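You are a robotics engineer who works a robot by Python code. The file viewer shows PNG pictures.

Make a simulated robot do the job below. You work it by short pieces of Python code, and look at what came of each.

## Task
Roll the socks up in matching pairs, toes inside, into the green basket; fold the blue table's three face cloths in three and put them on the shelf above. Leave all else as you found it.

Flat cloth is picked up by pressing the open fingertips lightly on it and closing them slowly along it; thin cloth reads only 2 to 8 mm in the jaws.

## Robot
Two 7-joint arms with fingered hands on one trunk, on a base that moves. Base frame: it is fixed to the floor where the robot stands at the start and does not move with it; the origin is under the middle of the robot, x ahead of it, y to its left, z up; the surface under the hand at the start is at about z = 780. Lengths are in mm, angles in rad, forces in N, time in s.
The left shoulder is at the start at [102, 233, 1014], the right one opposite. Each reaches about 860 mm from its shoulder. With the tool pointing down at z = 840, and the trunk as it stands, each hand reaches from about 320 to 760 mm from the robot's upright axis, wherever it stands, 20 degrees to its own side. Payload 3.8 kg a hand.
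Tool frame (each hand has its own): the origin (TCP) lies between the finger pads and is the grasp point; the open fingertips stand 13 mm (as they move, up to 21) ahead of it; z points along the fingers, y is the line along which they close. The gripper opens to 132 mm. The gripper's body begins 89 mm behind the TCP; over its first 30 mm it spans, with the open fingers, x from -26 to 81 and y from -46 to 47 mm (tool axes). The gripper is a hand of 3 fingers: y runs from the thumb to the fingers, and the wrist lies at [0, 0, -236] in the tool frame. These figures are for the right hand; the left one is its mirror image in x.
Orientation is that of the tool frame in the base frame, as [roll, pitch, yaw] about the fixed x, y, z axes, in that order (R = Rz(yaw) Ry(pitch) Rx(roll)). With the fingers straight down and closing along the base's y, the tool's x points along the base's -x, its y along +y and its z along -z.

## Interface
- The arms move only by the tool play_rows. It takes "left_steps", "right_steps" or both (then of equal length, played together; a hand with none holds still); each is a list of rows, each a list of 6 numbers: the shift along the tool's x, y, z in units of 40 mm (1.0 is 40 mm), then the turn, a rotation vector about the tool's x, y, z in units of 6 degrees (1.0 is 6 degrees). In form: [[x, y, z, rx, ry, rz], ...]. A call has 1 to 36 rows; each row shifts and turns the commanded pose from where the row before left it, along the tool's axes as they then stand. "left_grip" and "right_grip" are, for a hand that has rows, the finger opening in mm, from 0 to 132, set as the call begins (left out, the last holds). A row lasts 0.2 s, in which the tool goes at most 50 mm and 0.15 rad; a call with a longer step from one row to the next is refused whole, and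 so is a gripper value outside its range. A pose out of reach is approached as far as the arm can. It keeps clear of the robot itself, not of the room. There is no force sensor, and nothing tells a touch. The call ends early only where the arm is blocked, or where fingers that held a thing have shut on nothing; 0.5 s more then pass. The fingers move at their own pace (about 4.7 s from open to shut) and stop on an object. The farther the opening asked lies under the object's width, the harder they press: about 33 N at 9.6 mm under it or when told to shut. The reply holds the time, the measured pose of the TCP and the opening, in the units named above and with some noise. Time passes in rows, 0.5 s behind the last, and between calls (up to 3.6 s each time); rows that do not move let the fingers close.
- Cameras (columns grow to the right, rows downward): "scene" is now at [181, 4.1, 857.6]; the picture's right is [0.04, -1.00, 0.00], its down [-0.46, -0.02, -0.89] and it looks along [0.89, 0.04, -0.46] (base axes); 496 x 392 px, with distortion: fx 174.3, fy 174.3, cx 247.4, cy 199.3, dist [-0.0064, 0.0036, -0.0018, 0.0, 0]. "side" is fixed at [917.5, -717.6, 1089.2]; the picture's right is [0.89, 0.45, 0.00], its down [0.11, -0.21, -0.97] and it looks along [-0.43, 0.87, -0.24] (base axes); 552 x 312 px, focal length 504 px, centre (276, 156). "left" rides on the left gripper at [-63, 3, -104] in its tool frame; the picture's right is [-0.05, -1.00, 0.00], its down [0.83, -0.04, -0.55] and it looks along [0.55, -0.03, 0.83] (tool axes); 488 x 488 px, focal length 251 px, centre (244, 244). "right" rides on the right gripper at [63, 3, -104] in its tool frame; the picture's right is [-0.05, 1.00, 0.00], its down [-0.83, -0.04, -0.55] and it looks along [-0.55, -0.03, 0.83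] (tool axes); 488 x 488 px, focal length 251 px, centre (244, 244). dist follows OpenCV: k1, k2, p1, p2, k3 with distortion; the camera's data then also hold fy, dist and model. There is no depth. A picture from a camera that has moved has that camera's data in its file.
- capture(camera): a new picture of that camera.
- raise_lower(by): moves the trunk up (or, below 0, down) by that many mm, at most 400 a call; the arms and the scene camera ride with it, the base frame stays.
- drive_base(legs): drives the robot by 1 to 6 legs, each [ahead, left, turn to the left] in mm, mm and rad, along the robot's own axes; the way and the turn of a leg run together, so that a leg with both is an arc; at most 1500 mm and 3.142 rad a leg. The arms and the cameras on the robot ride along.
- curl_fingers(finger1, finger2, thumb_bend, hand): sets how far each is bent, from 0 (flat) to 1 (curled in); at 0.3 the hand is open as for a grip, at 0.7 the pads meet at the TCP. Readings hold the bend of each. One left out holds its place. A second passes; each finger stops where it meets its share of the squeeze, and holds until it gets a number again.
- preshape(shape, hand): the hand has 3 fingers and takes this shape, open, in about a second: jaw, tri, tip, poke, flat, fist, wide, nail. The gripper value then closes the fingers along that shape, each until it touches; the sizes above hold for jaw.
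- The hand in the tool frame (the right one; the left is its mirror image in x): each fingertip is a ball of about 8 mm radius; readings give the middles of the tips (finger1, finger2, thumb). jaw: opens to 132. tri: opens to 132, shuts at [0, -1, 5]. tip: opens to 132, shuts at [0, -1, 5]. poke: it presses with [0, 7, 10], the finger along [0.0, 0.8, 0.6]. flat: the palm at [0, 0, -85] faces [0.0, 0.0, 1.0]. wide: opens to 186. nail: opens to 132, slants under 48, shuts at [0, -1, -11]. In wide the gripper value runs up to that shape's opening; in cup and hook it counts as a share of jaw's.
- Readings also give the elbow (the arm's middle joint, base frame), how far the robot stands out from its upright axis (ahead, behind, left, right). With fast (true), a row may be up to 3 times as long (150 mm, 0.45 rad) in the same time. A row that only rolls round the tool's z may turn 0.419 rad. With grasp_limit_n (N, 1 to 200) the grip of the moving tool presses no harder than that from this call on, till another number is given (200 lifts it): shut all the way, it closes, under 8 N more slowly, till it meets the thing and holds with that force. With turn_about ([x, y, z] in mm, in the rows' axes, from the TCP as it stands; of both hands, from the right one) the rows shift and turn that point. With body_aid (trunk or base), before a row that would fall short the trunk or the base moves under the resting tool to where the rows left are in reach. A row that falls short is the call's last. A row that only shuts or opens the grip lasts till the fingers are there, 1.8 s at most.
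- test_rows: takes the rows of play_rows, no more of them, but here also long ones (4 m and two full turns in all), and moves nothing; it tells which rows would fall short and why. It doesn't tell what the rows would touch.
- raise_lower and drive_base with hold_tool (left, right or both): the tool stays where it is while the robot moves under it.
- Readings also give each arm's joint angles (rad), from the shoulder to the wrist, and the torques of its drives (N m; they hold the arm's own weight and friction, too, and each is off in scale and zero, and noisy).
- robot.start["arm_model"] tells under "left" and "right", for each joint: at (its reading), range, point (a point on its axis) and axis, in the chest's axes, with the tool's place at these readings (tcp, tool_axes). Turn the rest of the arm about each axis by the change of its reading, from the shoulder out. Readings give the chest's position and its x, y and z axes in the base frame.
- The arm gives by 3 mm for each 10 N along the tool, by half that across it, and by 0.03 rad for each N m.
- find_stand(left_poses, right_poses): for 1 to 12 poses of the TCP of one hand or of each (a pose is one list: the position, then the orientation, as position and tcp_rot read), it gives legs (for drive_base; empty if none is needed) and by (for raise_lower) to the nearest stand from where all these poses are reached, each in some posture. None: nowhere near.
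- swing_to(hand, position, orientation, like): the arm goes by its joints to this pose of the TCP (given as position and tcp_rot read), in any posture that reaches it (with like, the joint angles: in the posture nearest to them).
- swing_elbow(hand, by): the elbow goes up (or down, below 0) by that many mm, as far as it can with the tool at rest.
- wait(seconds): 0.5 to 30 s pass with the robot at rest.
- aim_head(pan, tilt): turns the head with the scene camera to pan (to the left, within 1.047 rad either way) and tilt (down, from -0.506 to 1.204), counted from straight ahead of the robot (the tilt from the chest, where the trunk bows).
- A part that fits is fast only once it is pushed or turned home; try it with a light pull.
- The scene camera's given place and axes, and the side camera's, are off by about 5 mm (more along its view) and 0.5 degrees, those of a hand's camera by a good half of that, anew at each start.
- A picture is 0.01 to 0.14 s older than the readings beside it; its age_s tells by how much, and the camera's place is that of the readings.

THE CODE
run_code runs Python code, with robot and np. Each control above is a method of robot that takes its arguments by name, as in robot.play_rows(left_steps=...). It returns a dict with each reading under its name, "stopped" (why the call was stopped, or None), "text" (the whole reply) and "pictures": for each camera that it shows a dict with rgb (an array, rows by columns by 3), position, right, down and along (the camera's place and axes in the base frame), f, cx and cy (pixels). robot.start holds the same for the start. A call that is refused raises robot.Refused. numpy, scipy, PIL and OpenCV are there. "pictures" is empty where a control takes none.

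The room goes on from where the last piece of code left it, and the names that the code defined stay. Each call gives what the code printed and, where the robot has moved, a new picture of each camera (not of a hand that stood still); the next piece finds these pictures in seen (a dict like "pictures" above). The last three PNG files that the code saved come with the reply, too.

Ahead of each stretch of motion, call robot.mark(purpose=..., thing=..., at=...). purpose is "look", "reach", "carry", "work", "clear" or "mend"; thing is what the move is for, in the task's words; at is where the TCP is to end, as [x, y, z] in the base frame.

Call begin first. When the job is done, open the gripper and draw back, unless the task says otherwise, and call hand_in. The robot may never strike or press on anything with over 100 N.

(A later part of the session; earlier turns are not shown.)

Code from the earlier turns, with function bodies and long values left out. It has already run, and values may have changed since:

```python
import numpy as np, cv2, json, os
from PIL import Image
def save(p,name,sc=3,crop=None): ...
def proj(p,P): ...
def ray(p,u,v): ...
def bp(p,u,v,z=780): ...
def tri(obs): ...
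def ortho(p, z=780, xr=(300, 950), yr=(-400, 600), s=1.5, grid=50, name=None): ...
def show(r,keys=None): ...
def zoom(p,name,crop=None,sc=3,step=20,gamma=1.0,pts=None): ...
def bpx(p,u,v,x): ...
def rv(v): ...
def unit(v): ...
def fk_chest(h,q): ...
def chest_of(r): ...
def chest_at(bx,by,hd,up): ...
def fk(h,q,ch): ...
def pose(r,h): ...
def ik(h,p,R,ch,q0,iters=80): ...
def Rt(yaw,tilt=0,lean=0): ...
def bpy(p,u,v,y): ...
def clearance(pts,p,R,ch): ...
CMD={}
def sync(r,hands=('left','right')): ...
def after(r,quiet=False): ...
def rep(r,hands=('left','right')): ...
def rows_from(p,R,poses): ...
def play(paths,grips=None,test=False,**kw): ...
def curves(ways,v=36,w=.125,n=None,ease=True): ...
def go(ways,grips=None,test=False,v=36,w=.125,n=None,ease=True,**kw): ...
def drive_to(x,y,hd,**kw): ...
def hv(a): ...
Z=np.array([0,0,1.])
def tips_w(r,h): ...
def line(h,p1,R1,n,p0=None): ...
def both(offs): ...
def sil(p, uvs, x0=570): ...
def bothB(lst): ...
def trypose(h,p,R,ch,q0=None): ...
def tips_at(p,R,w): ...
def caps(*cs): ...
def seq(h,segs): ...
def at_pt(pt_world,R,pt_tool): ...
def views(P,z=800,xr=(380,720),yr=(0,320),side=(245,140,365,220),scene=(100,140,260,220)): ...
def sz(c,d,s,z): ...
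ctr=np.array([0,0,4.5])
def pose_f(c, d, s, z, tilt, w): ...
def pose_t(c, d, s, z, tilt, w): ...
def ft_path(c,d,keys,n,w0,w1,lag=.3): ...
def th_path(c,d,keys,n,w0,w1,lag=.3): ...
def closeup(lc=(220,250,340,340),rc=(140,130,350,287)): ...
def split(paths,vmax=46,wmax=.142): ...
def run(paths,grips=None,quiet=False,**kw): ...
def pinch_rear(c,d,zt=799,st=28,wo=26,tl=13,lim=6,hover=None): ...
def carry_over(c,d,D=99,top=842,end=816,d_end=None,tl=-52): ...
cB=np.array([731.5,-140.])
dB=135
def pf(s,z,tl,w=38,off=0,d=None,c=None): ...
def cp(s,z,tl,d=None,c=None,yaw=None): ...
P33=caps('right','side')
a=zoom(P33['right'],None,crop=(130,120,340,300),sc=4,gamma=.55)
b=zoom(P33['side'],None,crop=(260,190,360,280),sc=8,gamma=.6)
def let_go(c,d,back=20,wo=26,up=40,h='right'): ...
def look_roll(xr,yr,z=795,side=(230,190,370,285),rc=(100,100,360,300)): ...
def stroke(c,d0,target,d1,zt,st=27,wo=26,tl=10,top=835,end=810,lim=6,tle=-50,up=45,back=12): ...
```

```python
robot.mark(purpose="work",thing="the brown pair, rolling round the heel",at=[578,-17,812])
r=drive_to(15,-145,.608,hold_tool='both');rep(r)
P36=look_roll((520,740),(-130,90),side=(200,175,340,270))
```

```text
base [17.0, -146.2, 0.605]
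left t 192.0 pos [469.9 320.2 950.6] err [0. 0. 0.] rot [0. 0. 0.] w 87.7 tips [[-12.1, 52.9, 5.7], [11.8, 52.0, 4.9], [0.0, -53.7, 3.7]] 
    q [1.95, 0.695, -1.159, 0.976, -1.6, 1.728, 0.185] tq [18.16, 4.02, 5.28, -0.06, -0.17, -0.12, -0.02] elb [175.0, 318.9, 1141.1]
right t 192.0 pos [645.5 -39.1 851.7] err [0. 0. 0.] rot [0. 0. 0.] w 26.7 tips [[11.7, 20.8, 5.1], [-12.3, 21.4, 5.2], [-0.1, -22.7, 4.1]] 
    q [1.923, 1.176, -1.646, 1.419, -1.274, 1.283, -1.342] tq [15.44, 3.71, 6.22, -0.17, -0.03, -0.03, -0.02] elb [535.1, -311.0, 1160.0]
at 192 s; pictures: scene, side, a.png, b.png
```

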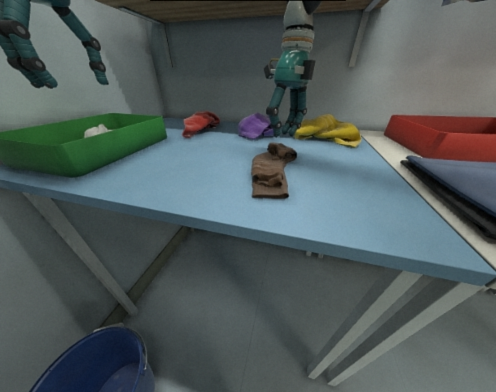

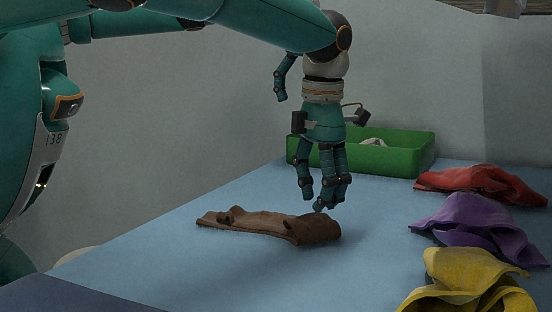

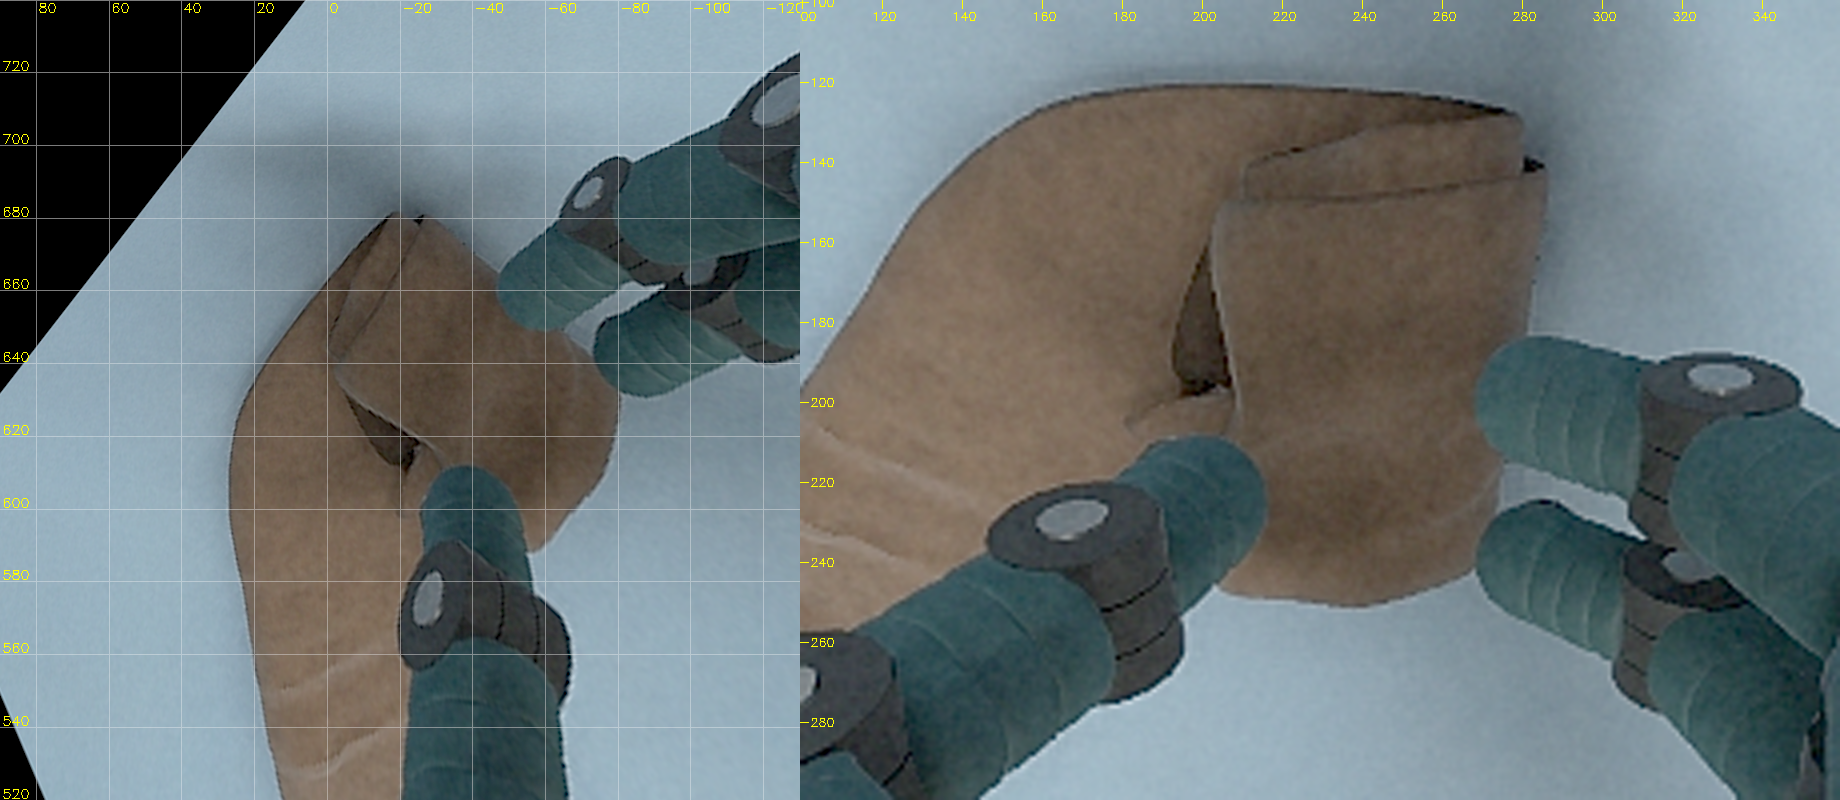

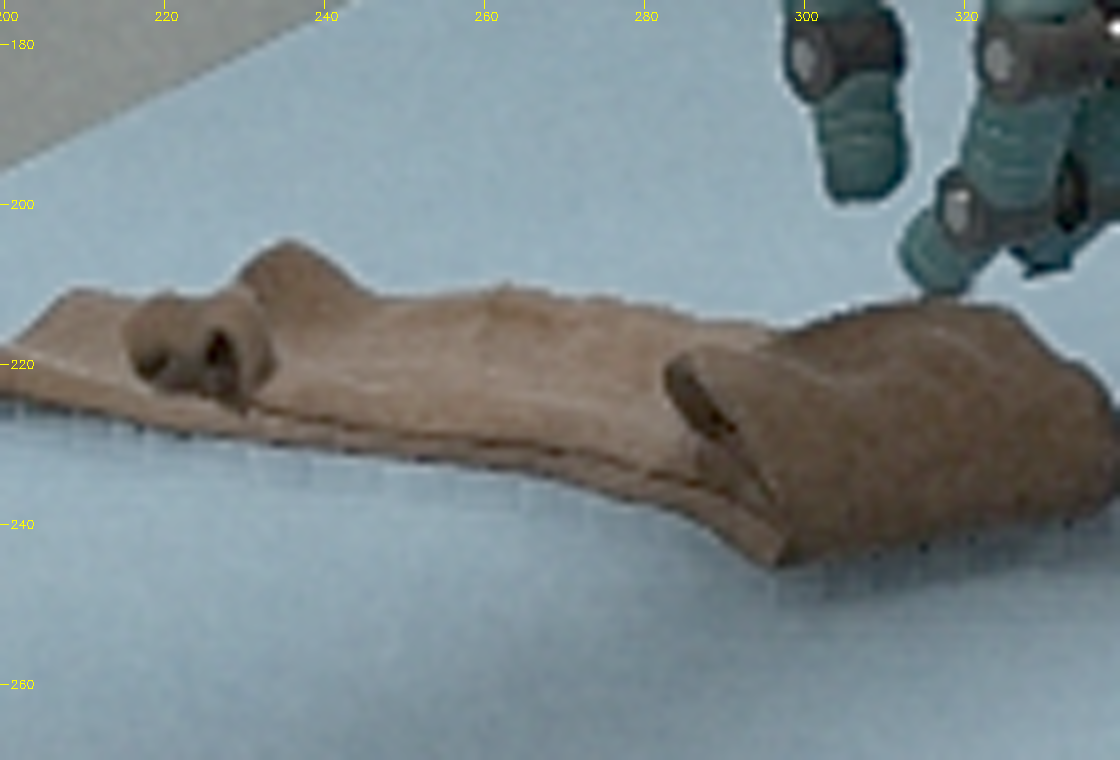

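```python
r=stroke((660,-52),143,(574,-17),176,zt=797,top=838,end=812,tl=11,tle=-48)
P37=look_roll((460,680),(-130,90),z=798,side=(190,175,330,270))
```

```text
right t 195.6 pos [646.  -40.7 803.8] err [0.12 0.66 2.6 ] rot [0.19 0.19 0.16] w 0.0 tips [[11.9, 6.0, 6.9], [-11.7, 5.9, 7.2], [-0.2, -12.4, 4.7]] 
    q [1.834, 1.147, -1.649, 1.393, -1.3, 1.194, -1.309] tq [12.45, 2.55, 4.45, 0.37, 0.15, -0.04, -0.05] elb [537.9, -308.0, 1135.9]
laid, w 0.0 dz 0.2
right t 202.2 pos [601.6 -18.1 853.5] err [-0.16  0.84  0.4 ] rot [0.33 0.19 0.22] w 26.9 tips [[11.5, 21.1, 5.0], [-11.7, 20.4, 5.2], [-0.4, -22.2, 3.9]] 
    q [2.016, 1.138, -1.733, 1.527, -1.248, 1.262, -1.726] tq [15.26, 3.37, 5.85, -0.57, -0.08, -0.07, -0.01] elb [532.8, -293.0, 1175.0]
at 202 s; pictures: scene, right, side, a.png, b.png
```

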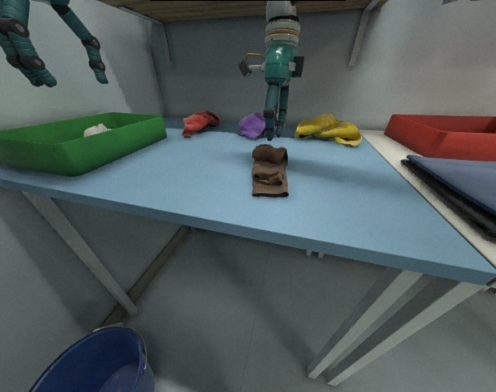

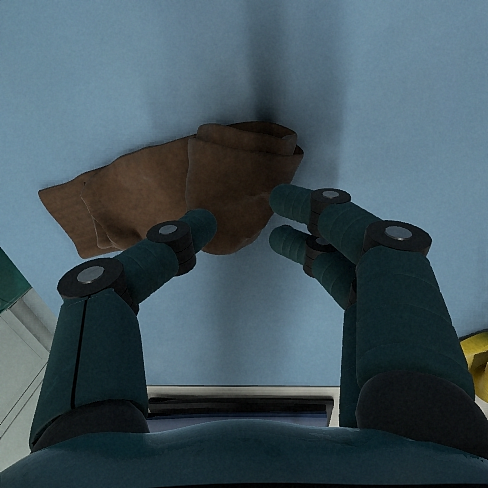

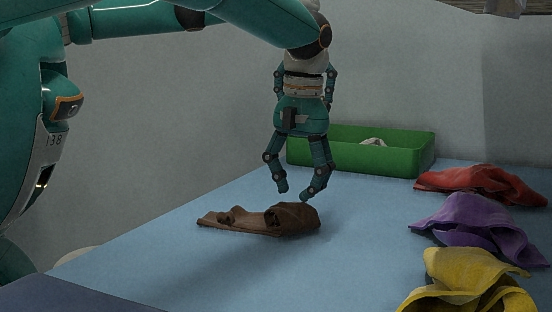

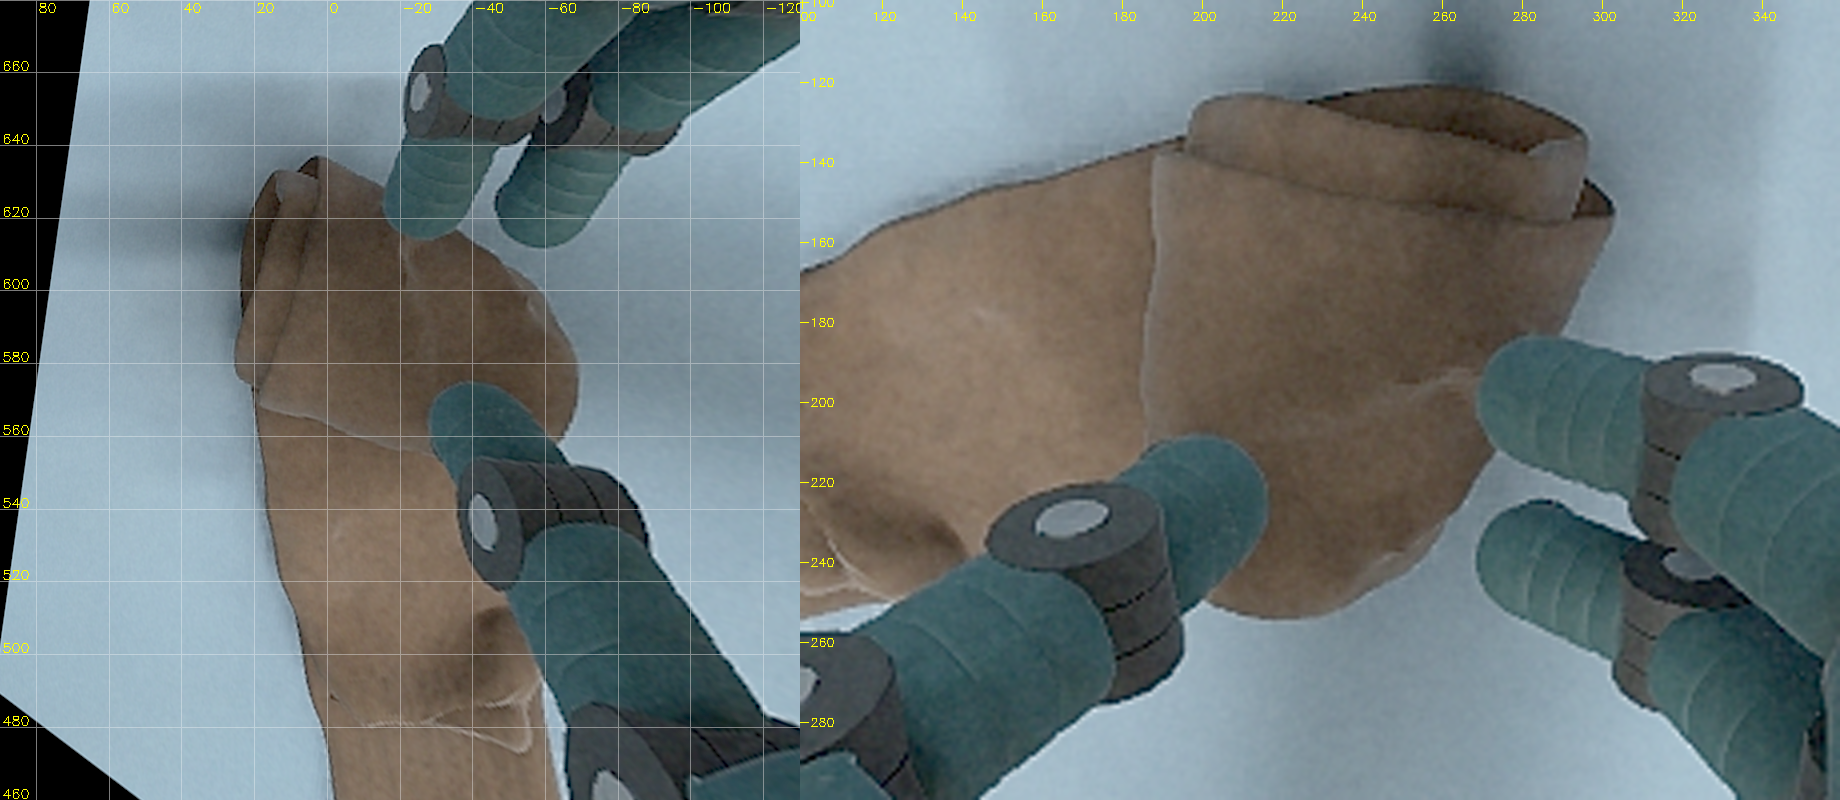

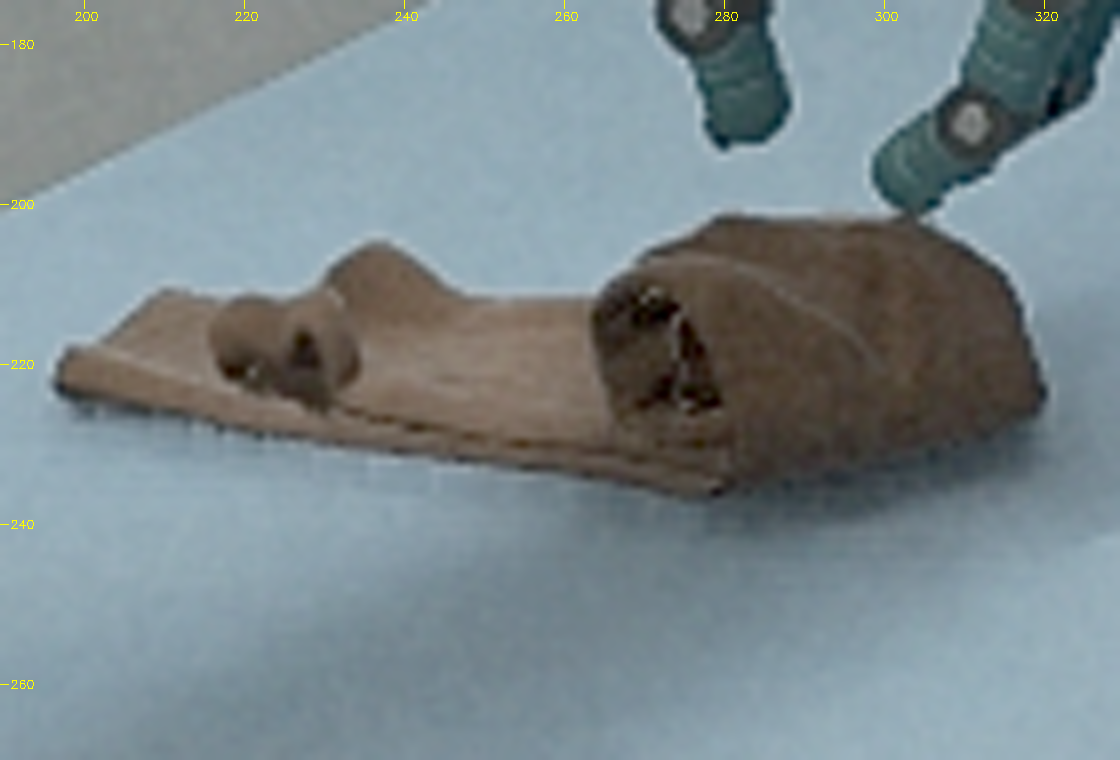

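```python
r=stroke((620,-25),158,(526,-22),186,zt=798,st=29,wo=28,top=841,end=814,tl=12,tle=-46)
P38=look_roll((420,640),(-130,90),z=800,side=(180,170,320,265))
```

```text
right t 206.1 pos [602.4 -16.3 805.1] err [0.6  1.35 3.06] rot [0.22 0.58 0.04] w 0.0 tips [[11.6, 5.0, 7.6], [-12.0, 5.5, 7.3], [0.8, -17.2, 4.7]] 
    q [1.944, 1.103, -1.796, 1.491, -1.234, 1.121, -1.463] tq [12.12, 1.96, 4.11, 0.21, 0.11, -0.1, -0.01] elb [536.1, -288.1, 1157.0]
laid, w 0.0 dz -0.2
right t 212.6 pos [553.8 -18.3 854.7] err [ 0.34  0.81 -0.63] rot [0.22 0.18 0.07] w 27.0 tips [[12.1, 20.6, 4.1], [-12.0, 20.9, 3.8], [-0.3, -21.2, 4.1]] 
    q [2.149, 1.131, -1.908, 1.705, -1.213, 1.15, -1.768] tq [15.19, 2.2, 5.63, -0.58, -0.08, -0.03, 0.02] elb [525.2, -289.2, 1207.0]
at 213 s; pictures: scene, right, side, a.png, b.png
```

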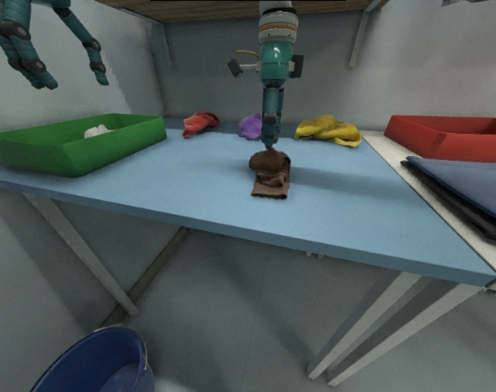

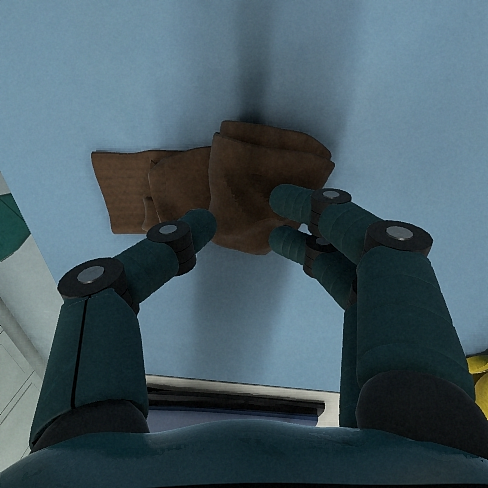

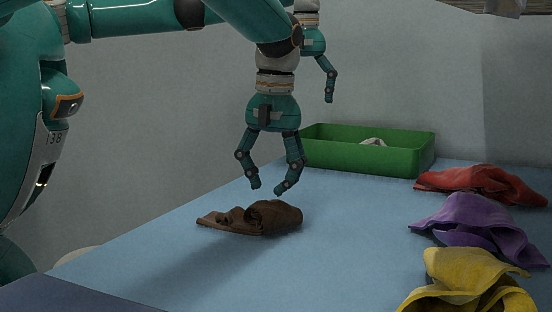

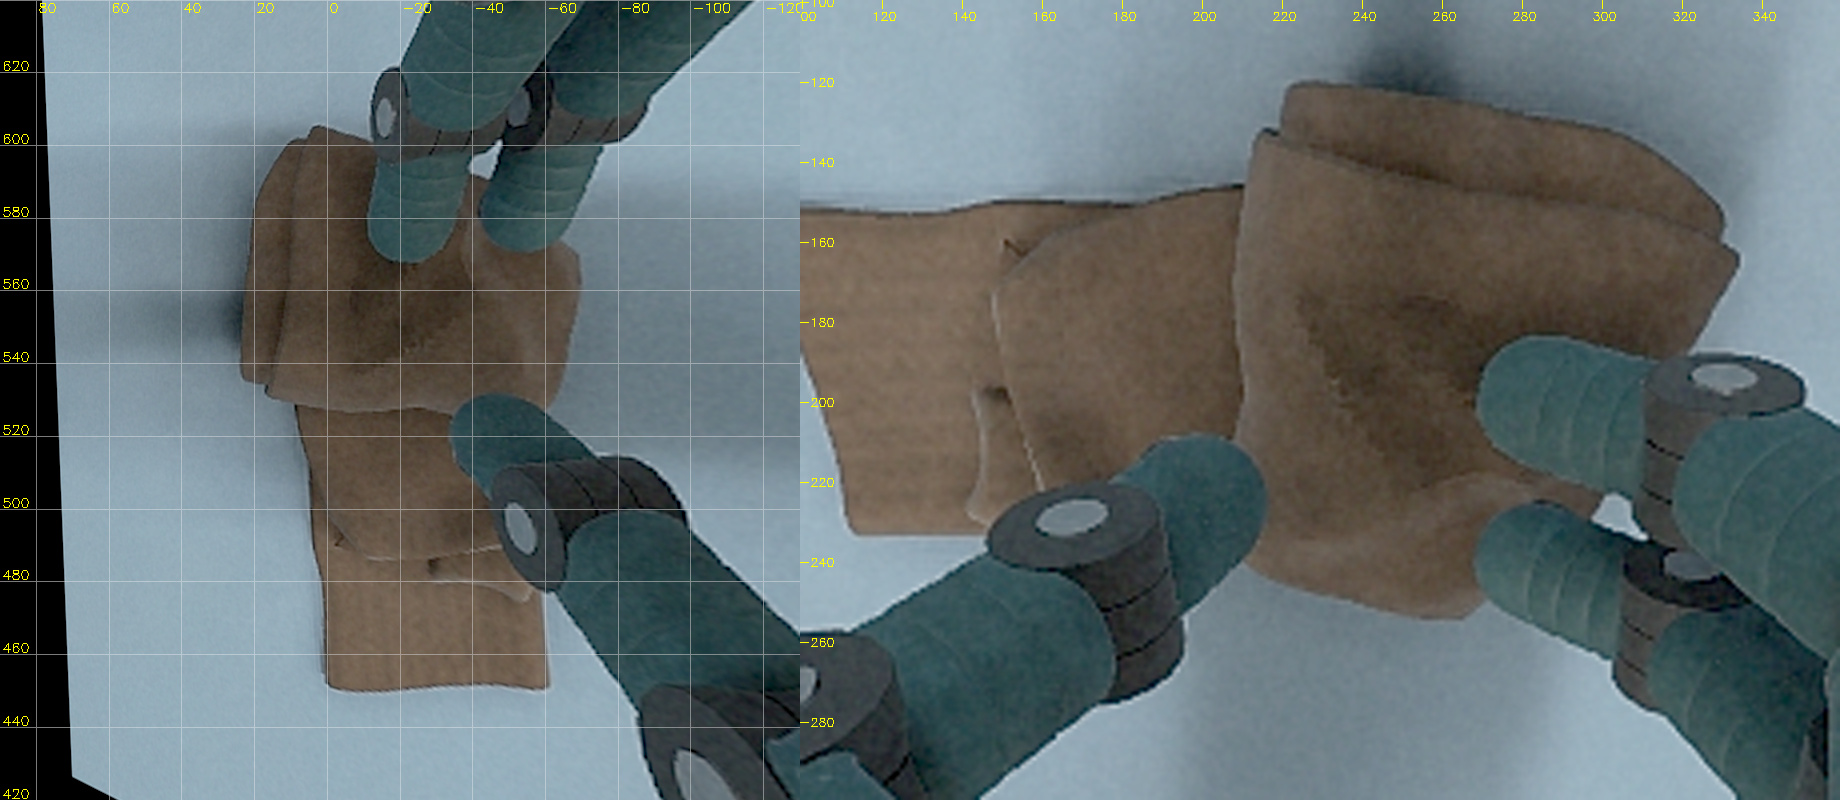

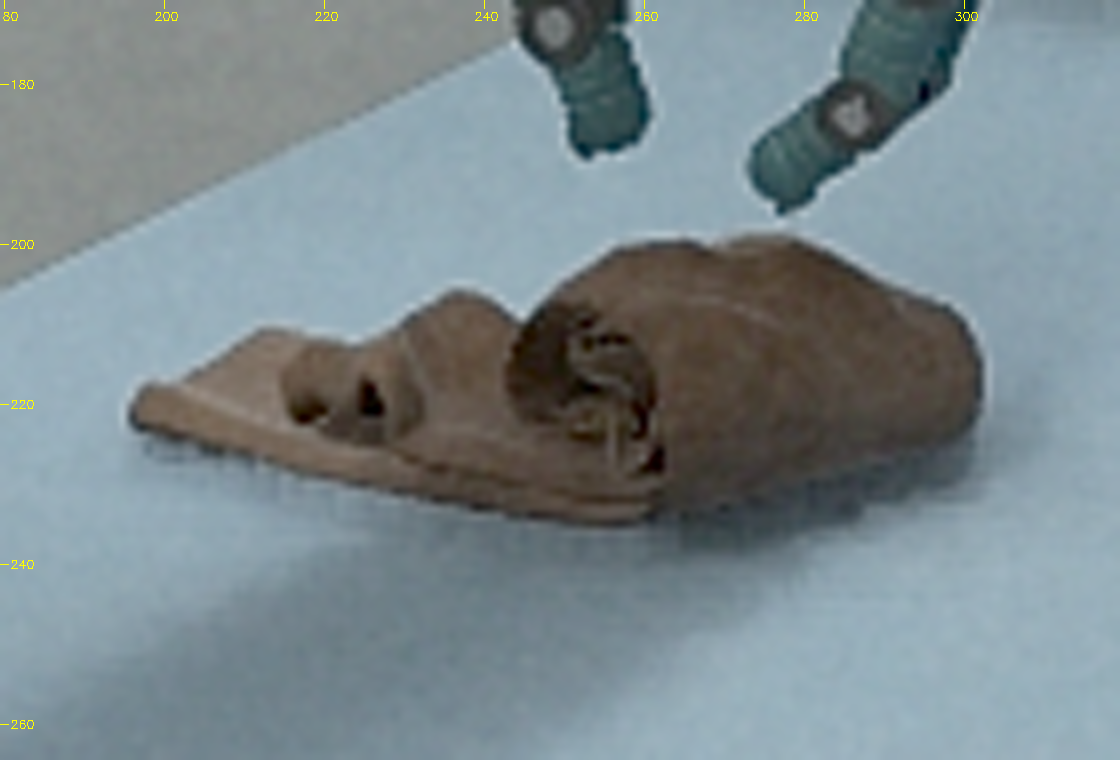

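```python
r=stroke((594,-26),166,(483,-28),184,zt=799,st=31,wo=30,top=846,end=817,tl=12,tle=-40,back=16)
P39=look_roll((400,620),(-130,90),z=803,side=(170,165,310,260))
```

```text
right t 216.7 pos [573.9 -19.1 805.8] err [0.89 1.67 2.76] rot [0.39 0.53 0.14] w 1.0 tips [[13.0, 8.6, 7.3], [-12.8, 7.1, 7.3], [-0.4, -14.5, 4.3]] 
    q [2.065, 1.098, -1.957, 1.599, -1.173, 1.035, -1.539] tq [11.5, 1.82, 4.05, 0.24, 0.17, -0.1, -0.08] elb [530.9, -282.3, 1182.1]
laid, w 0.9 dz -0.3
right t 223.7 pos [513.7 -25.  859.1] err [-0.23  0.84  0.05] rot [0.33 0.01 0.09] w 27.0 tips [[12.2, 21.2, 5.2], [-10.8, 20.5, 5.4], [0.1, -22.0, 3.8]] 
    q [2.29, 1.133, -2.051, 1.862, -1.182, 1.052, -1.634] tq [13.73, 2.01, 5.92, -0.89, -0.08, 0.08, 0.01] elb [516.0, -287.9, 1234.8]
at 224 s; pictures: scene, right, side, a.png, b.png
```

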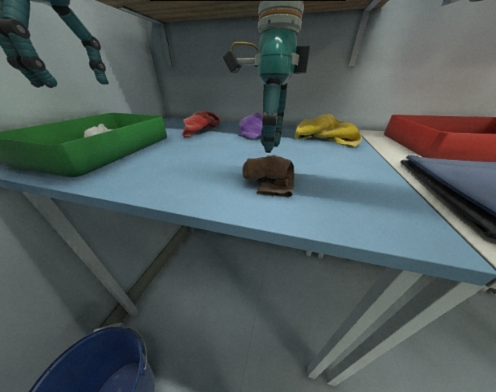

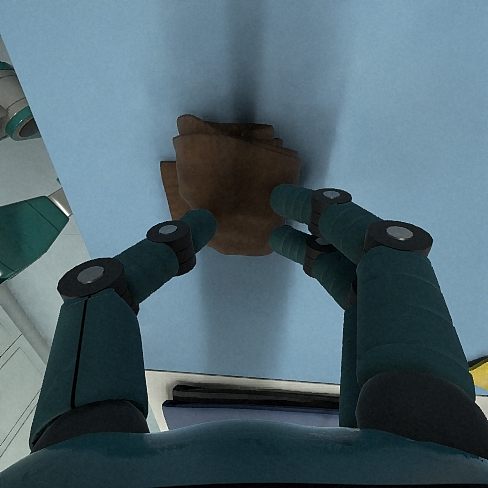

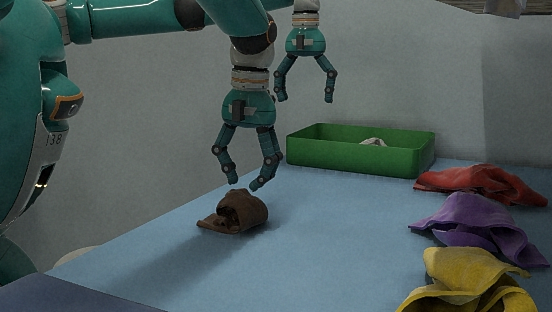

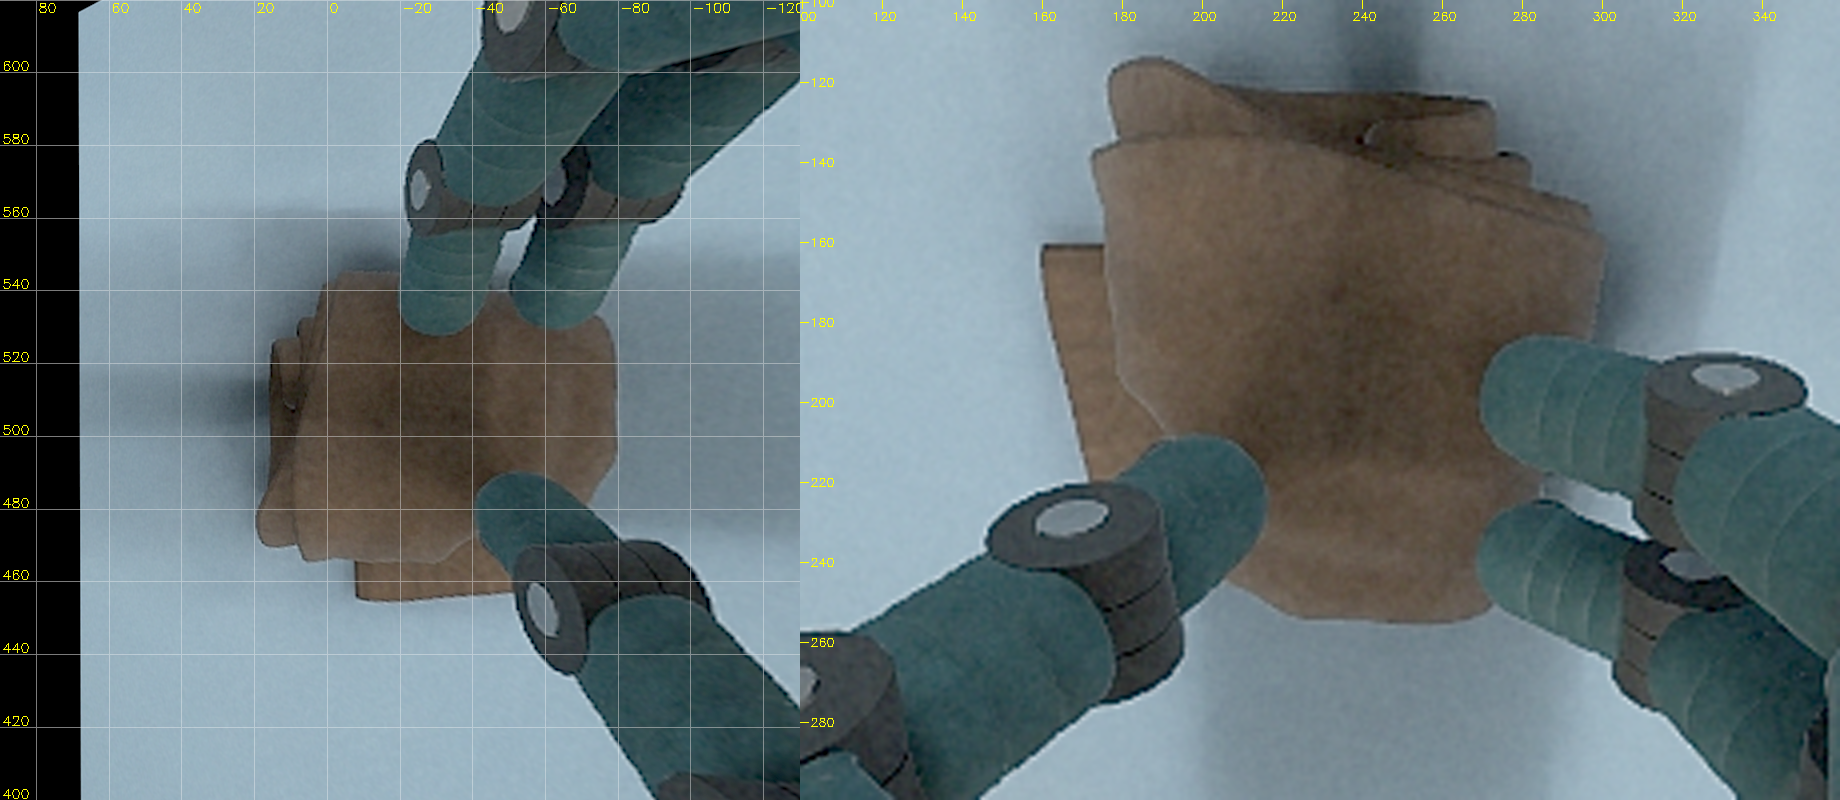

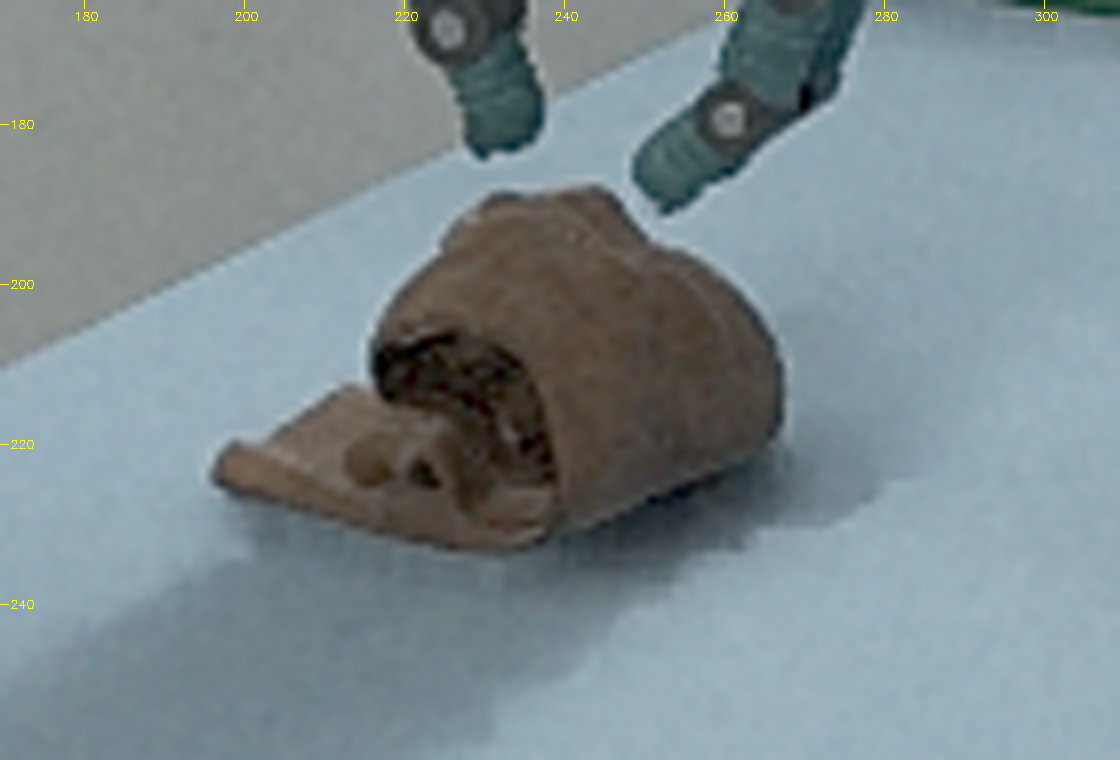

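```python
P=look_roll((400,620),(-130,70),z=805,side=(200,180,340,285))
zoom(P['scene'],'c.png',sc=2,step=40)
```

```text
at 224 s; pictures: a.png, b.png, c.png
```

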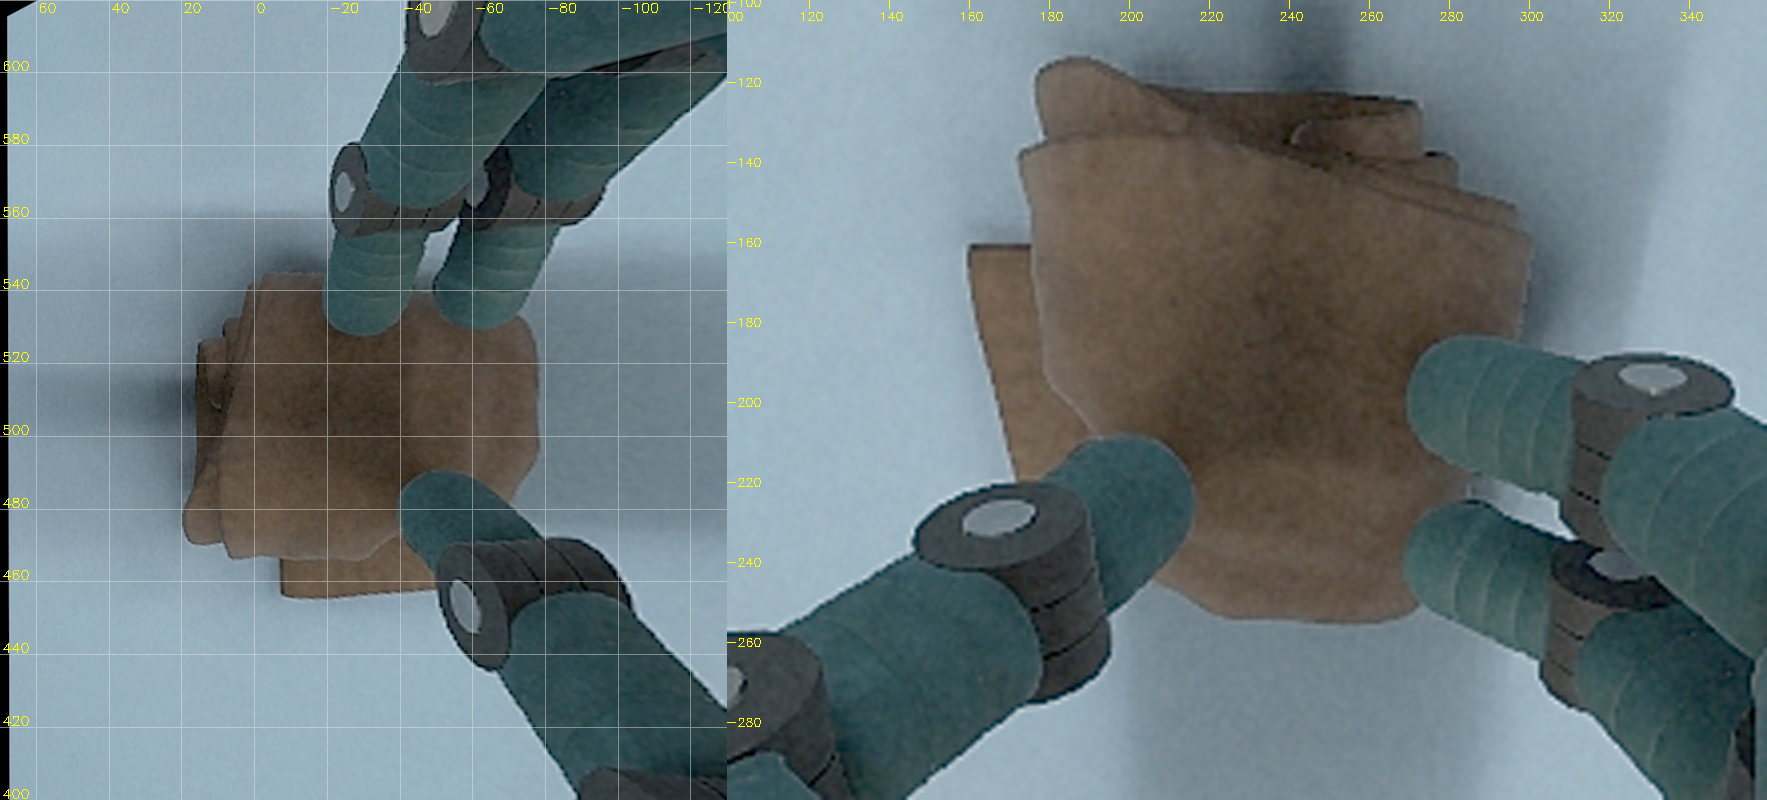

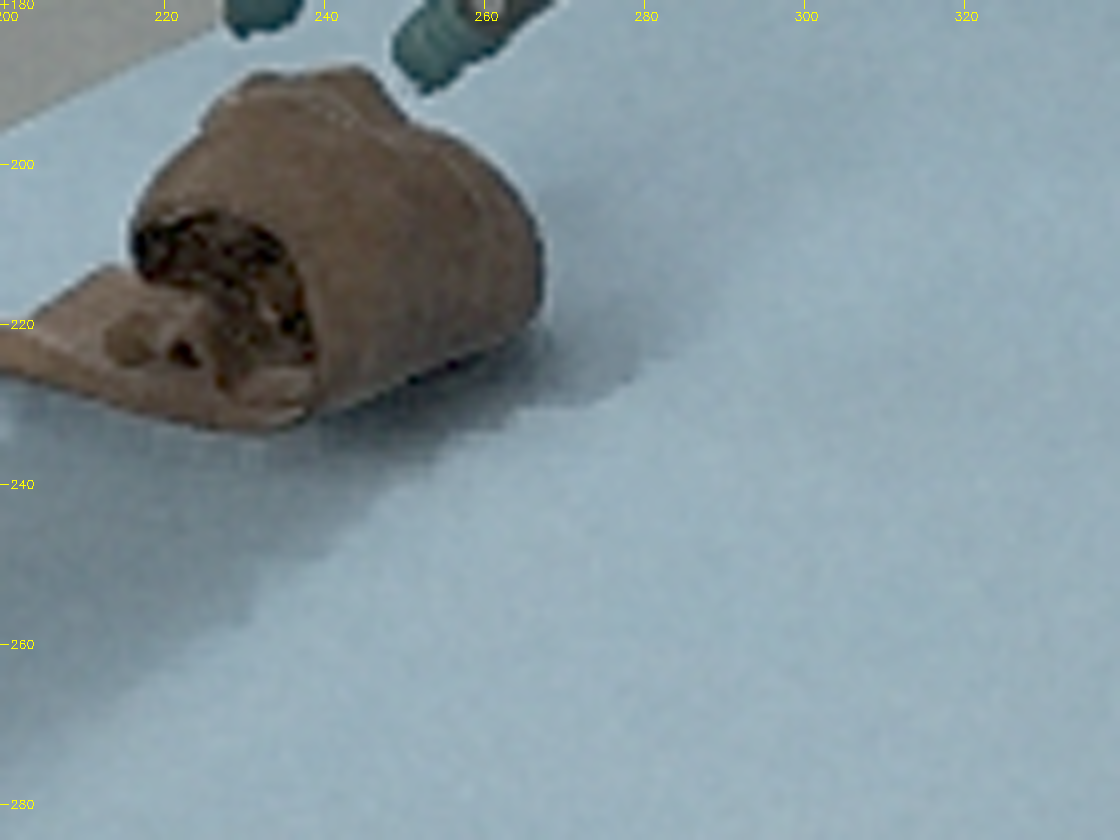

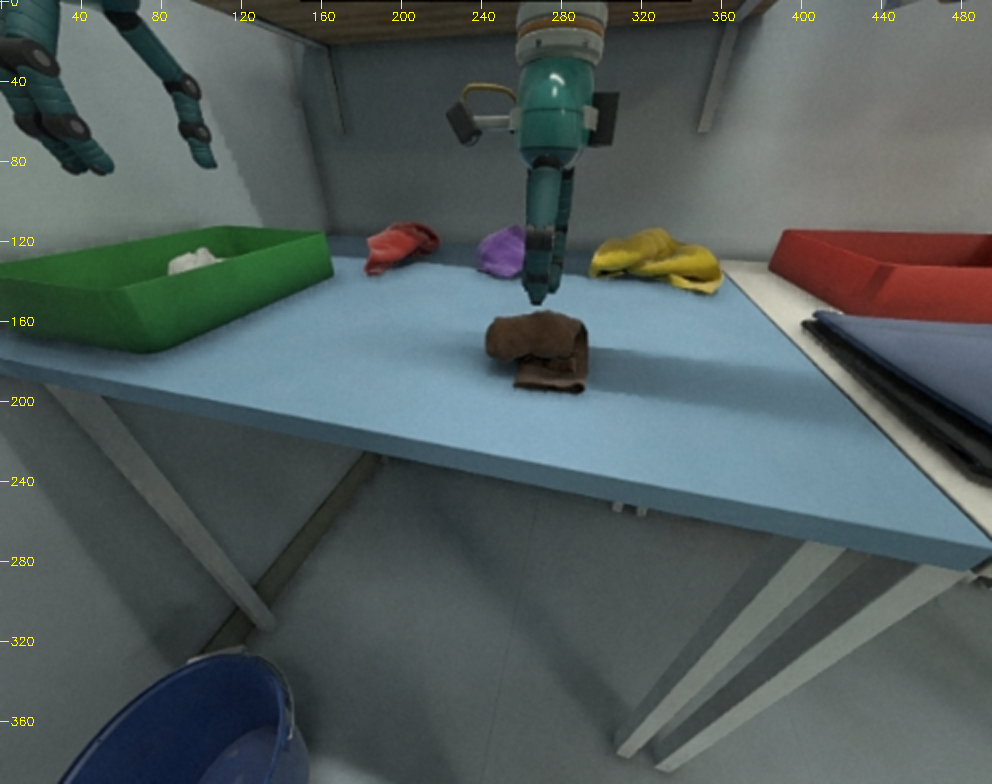

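```python
zoom(P['side'],'a.png',crop=(170,170,290,250),sc=10,gamma=.5)
zoom(P['scene'],'b.png',crop=(225,140,315,210),sc=10,gamma=.6)
zoom(P['left'],'c.png',sc=2,gamma=.8,step=40)
print(P['scene']['position'],P['left']['position'])
```

```text
[185.9 -66.6 952.2] [ 461.5  381.9 1056.2]
at 224 s; pictures: a.png, b.png, c.png
```

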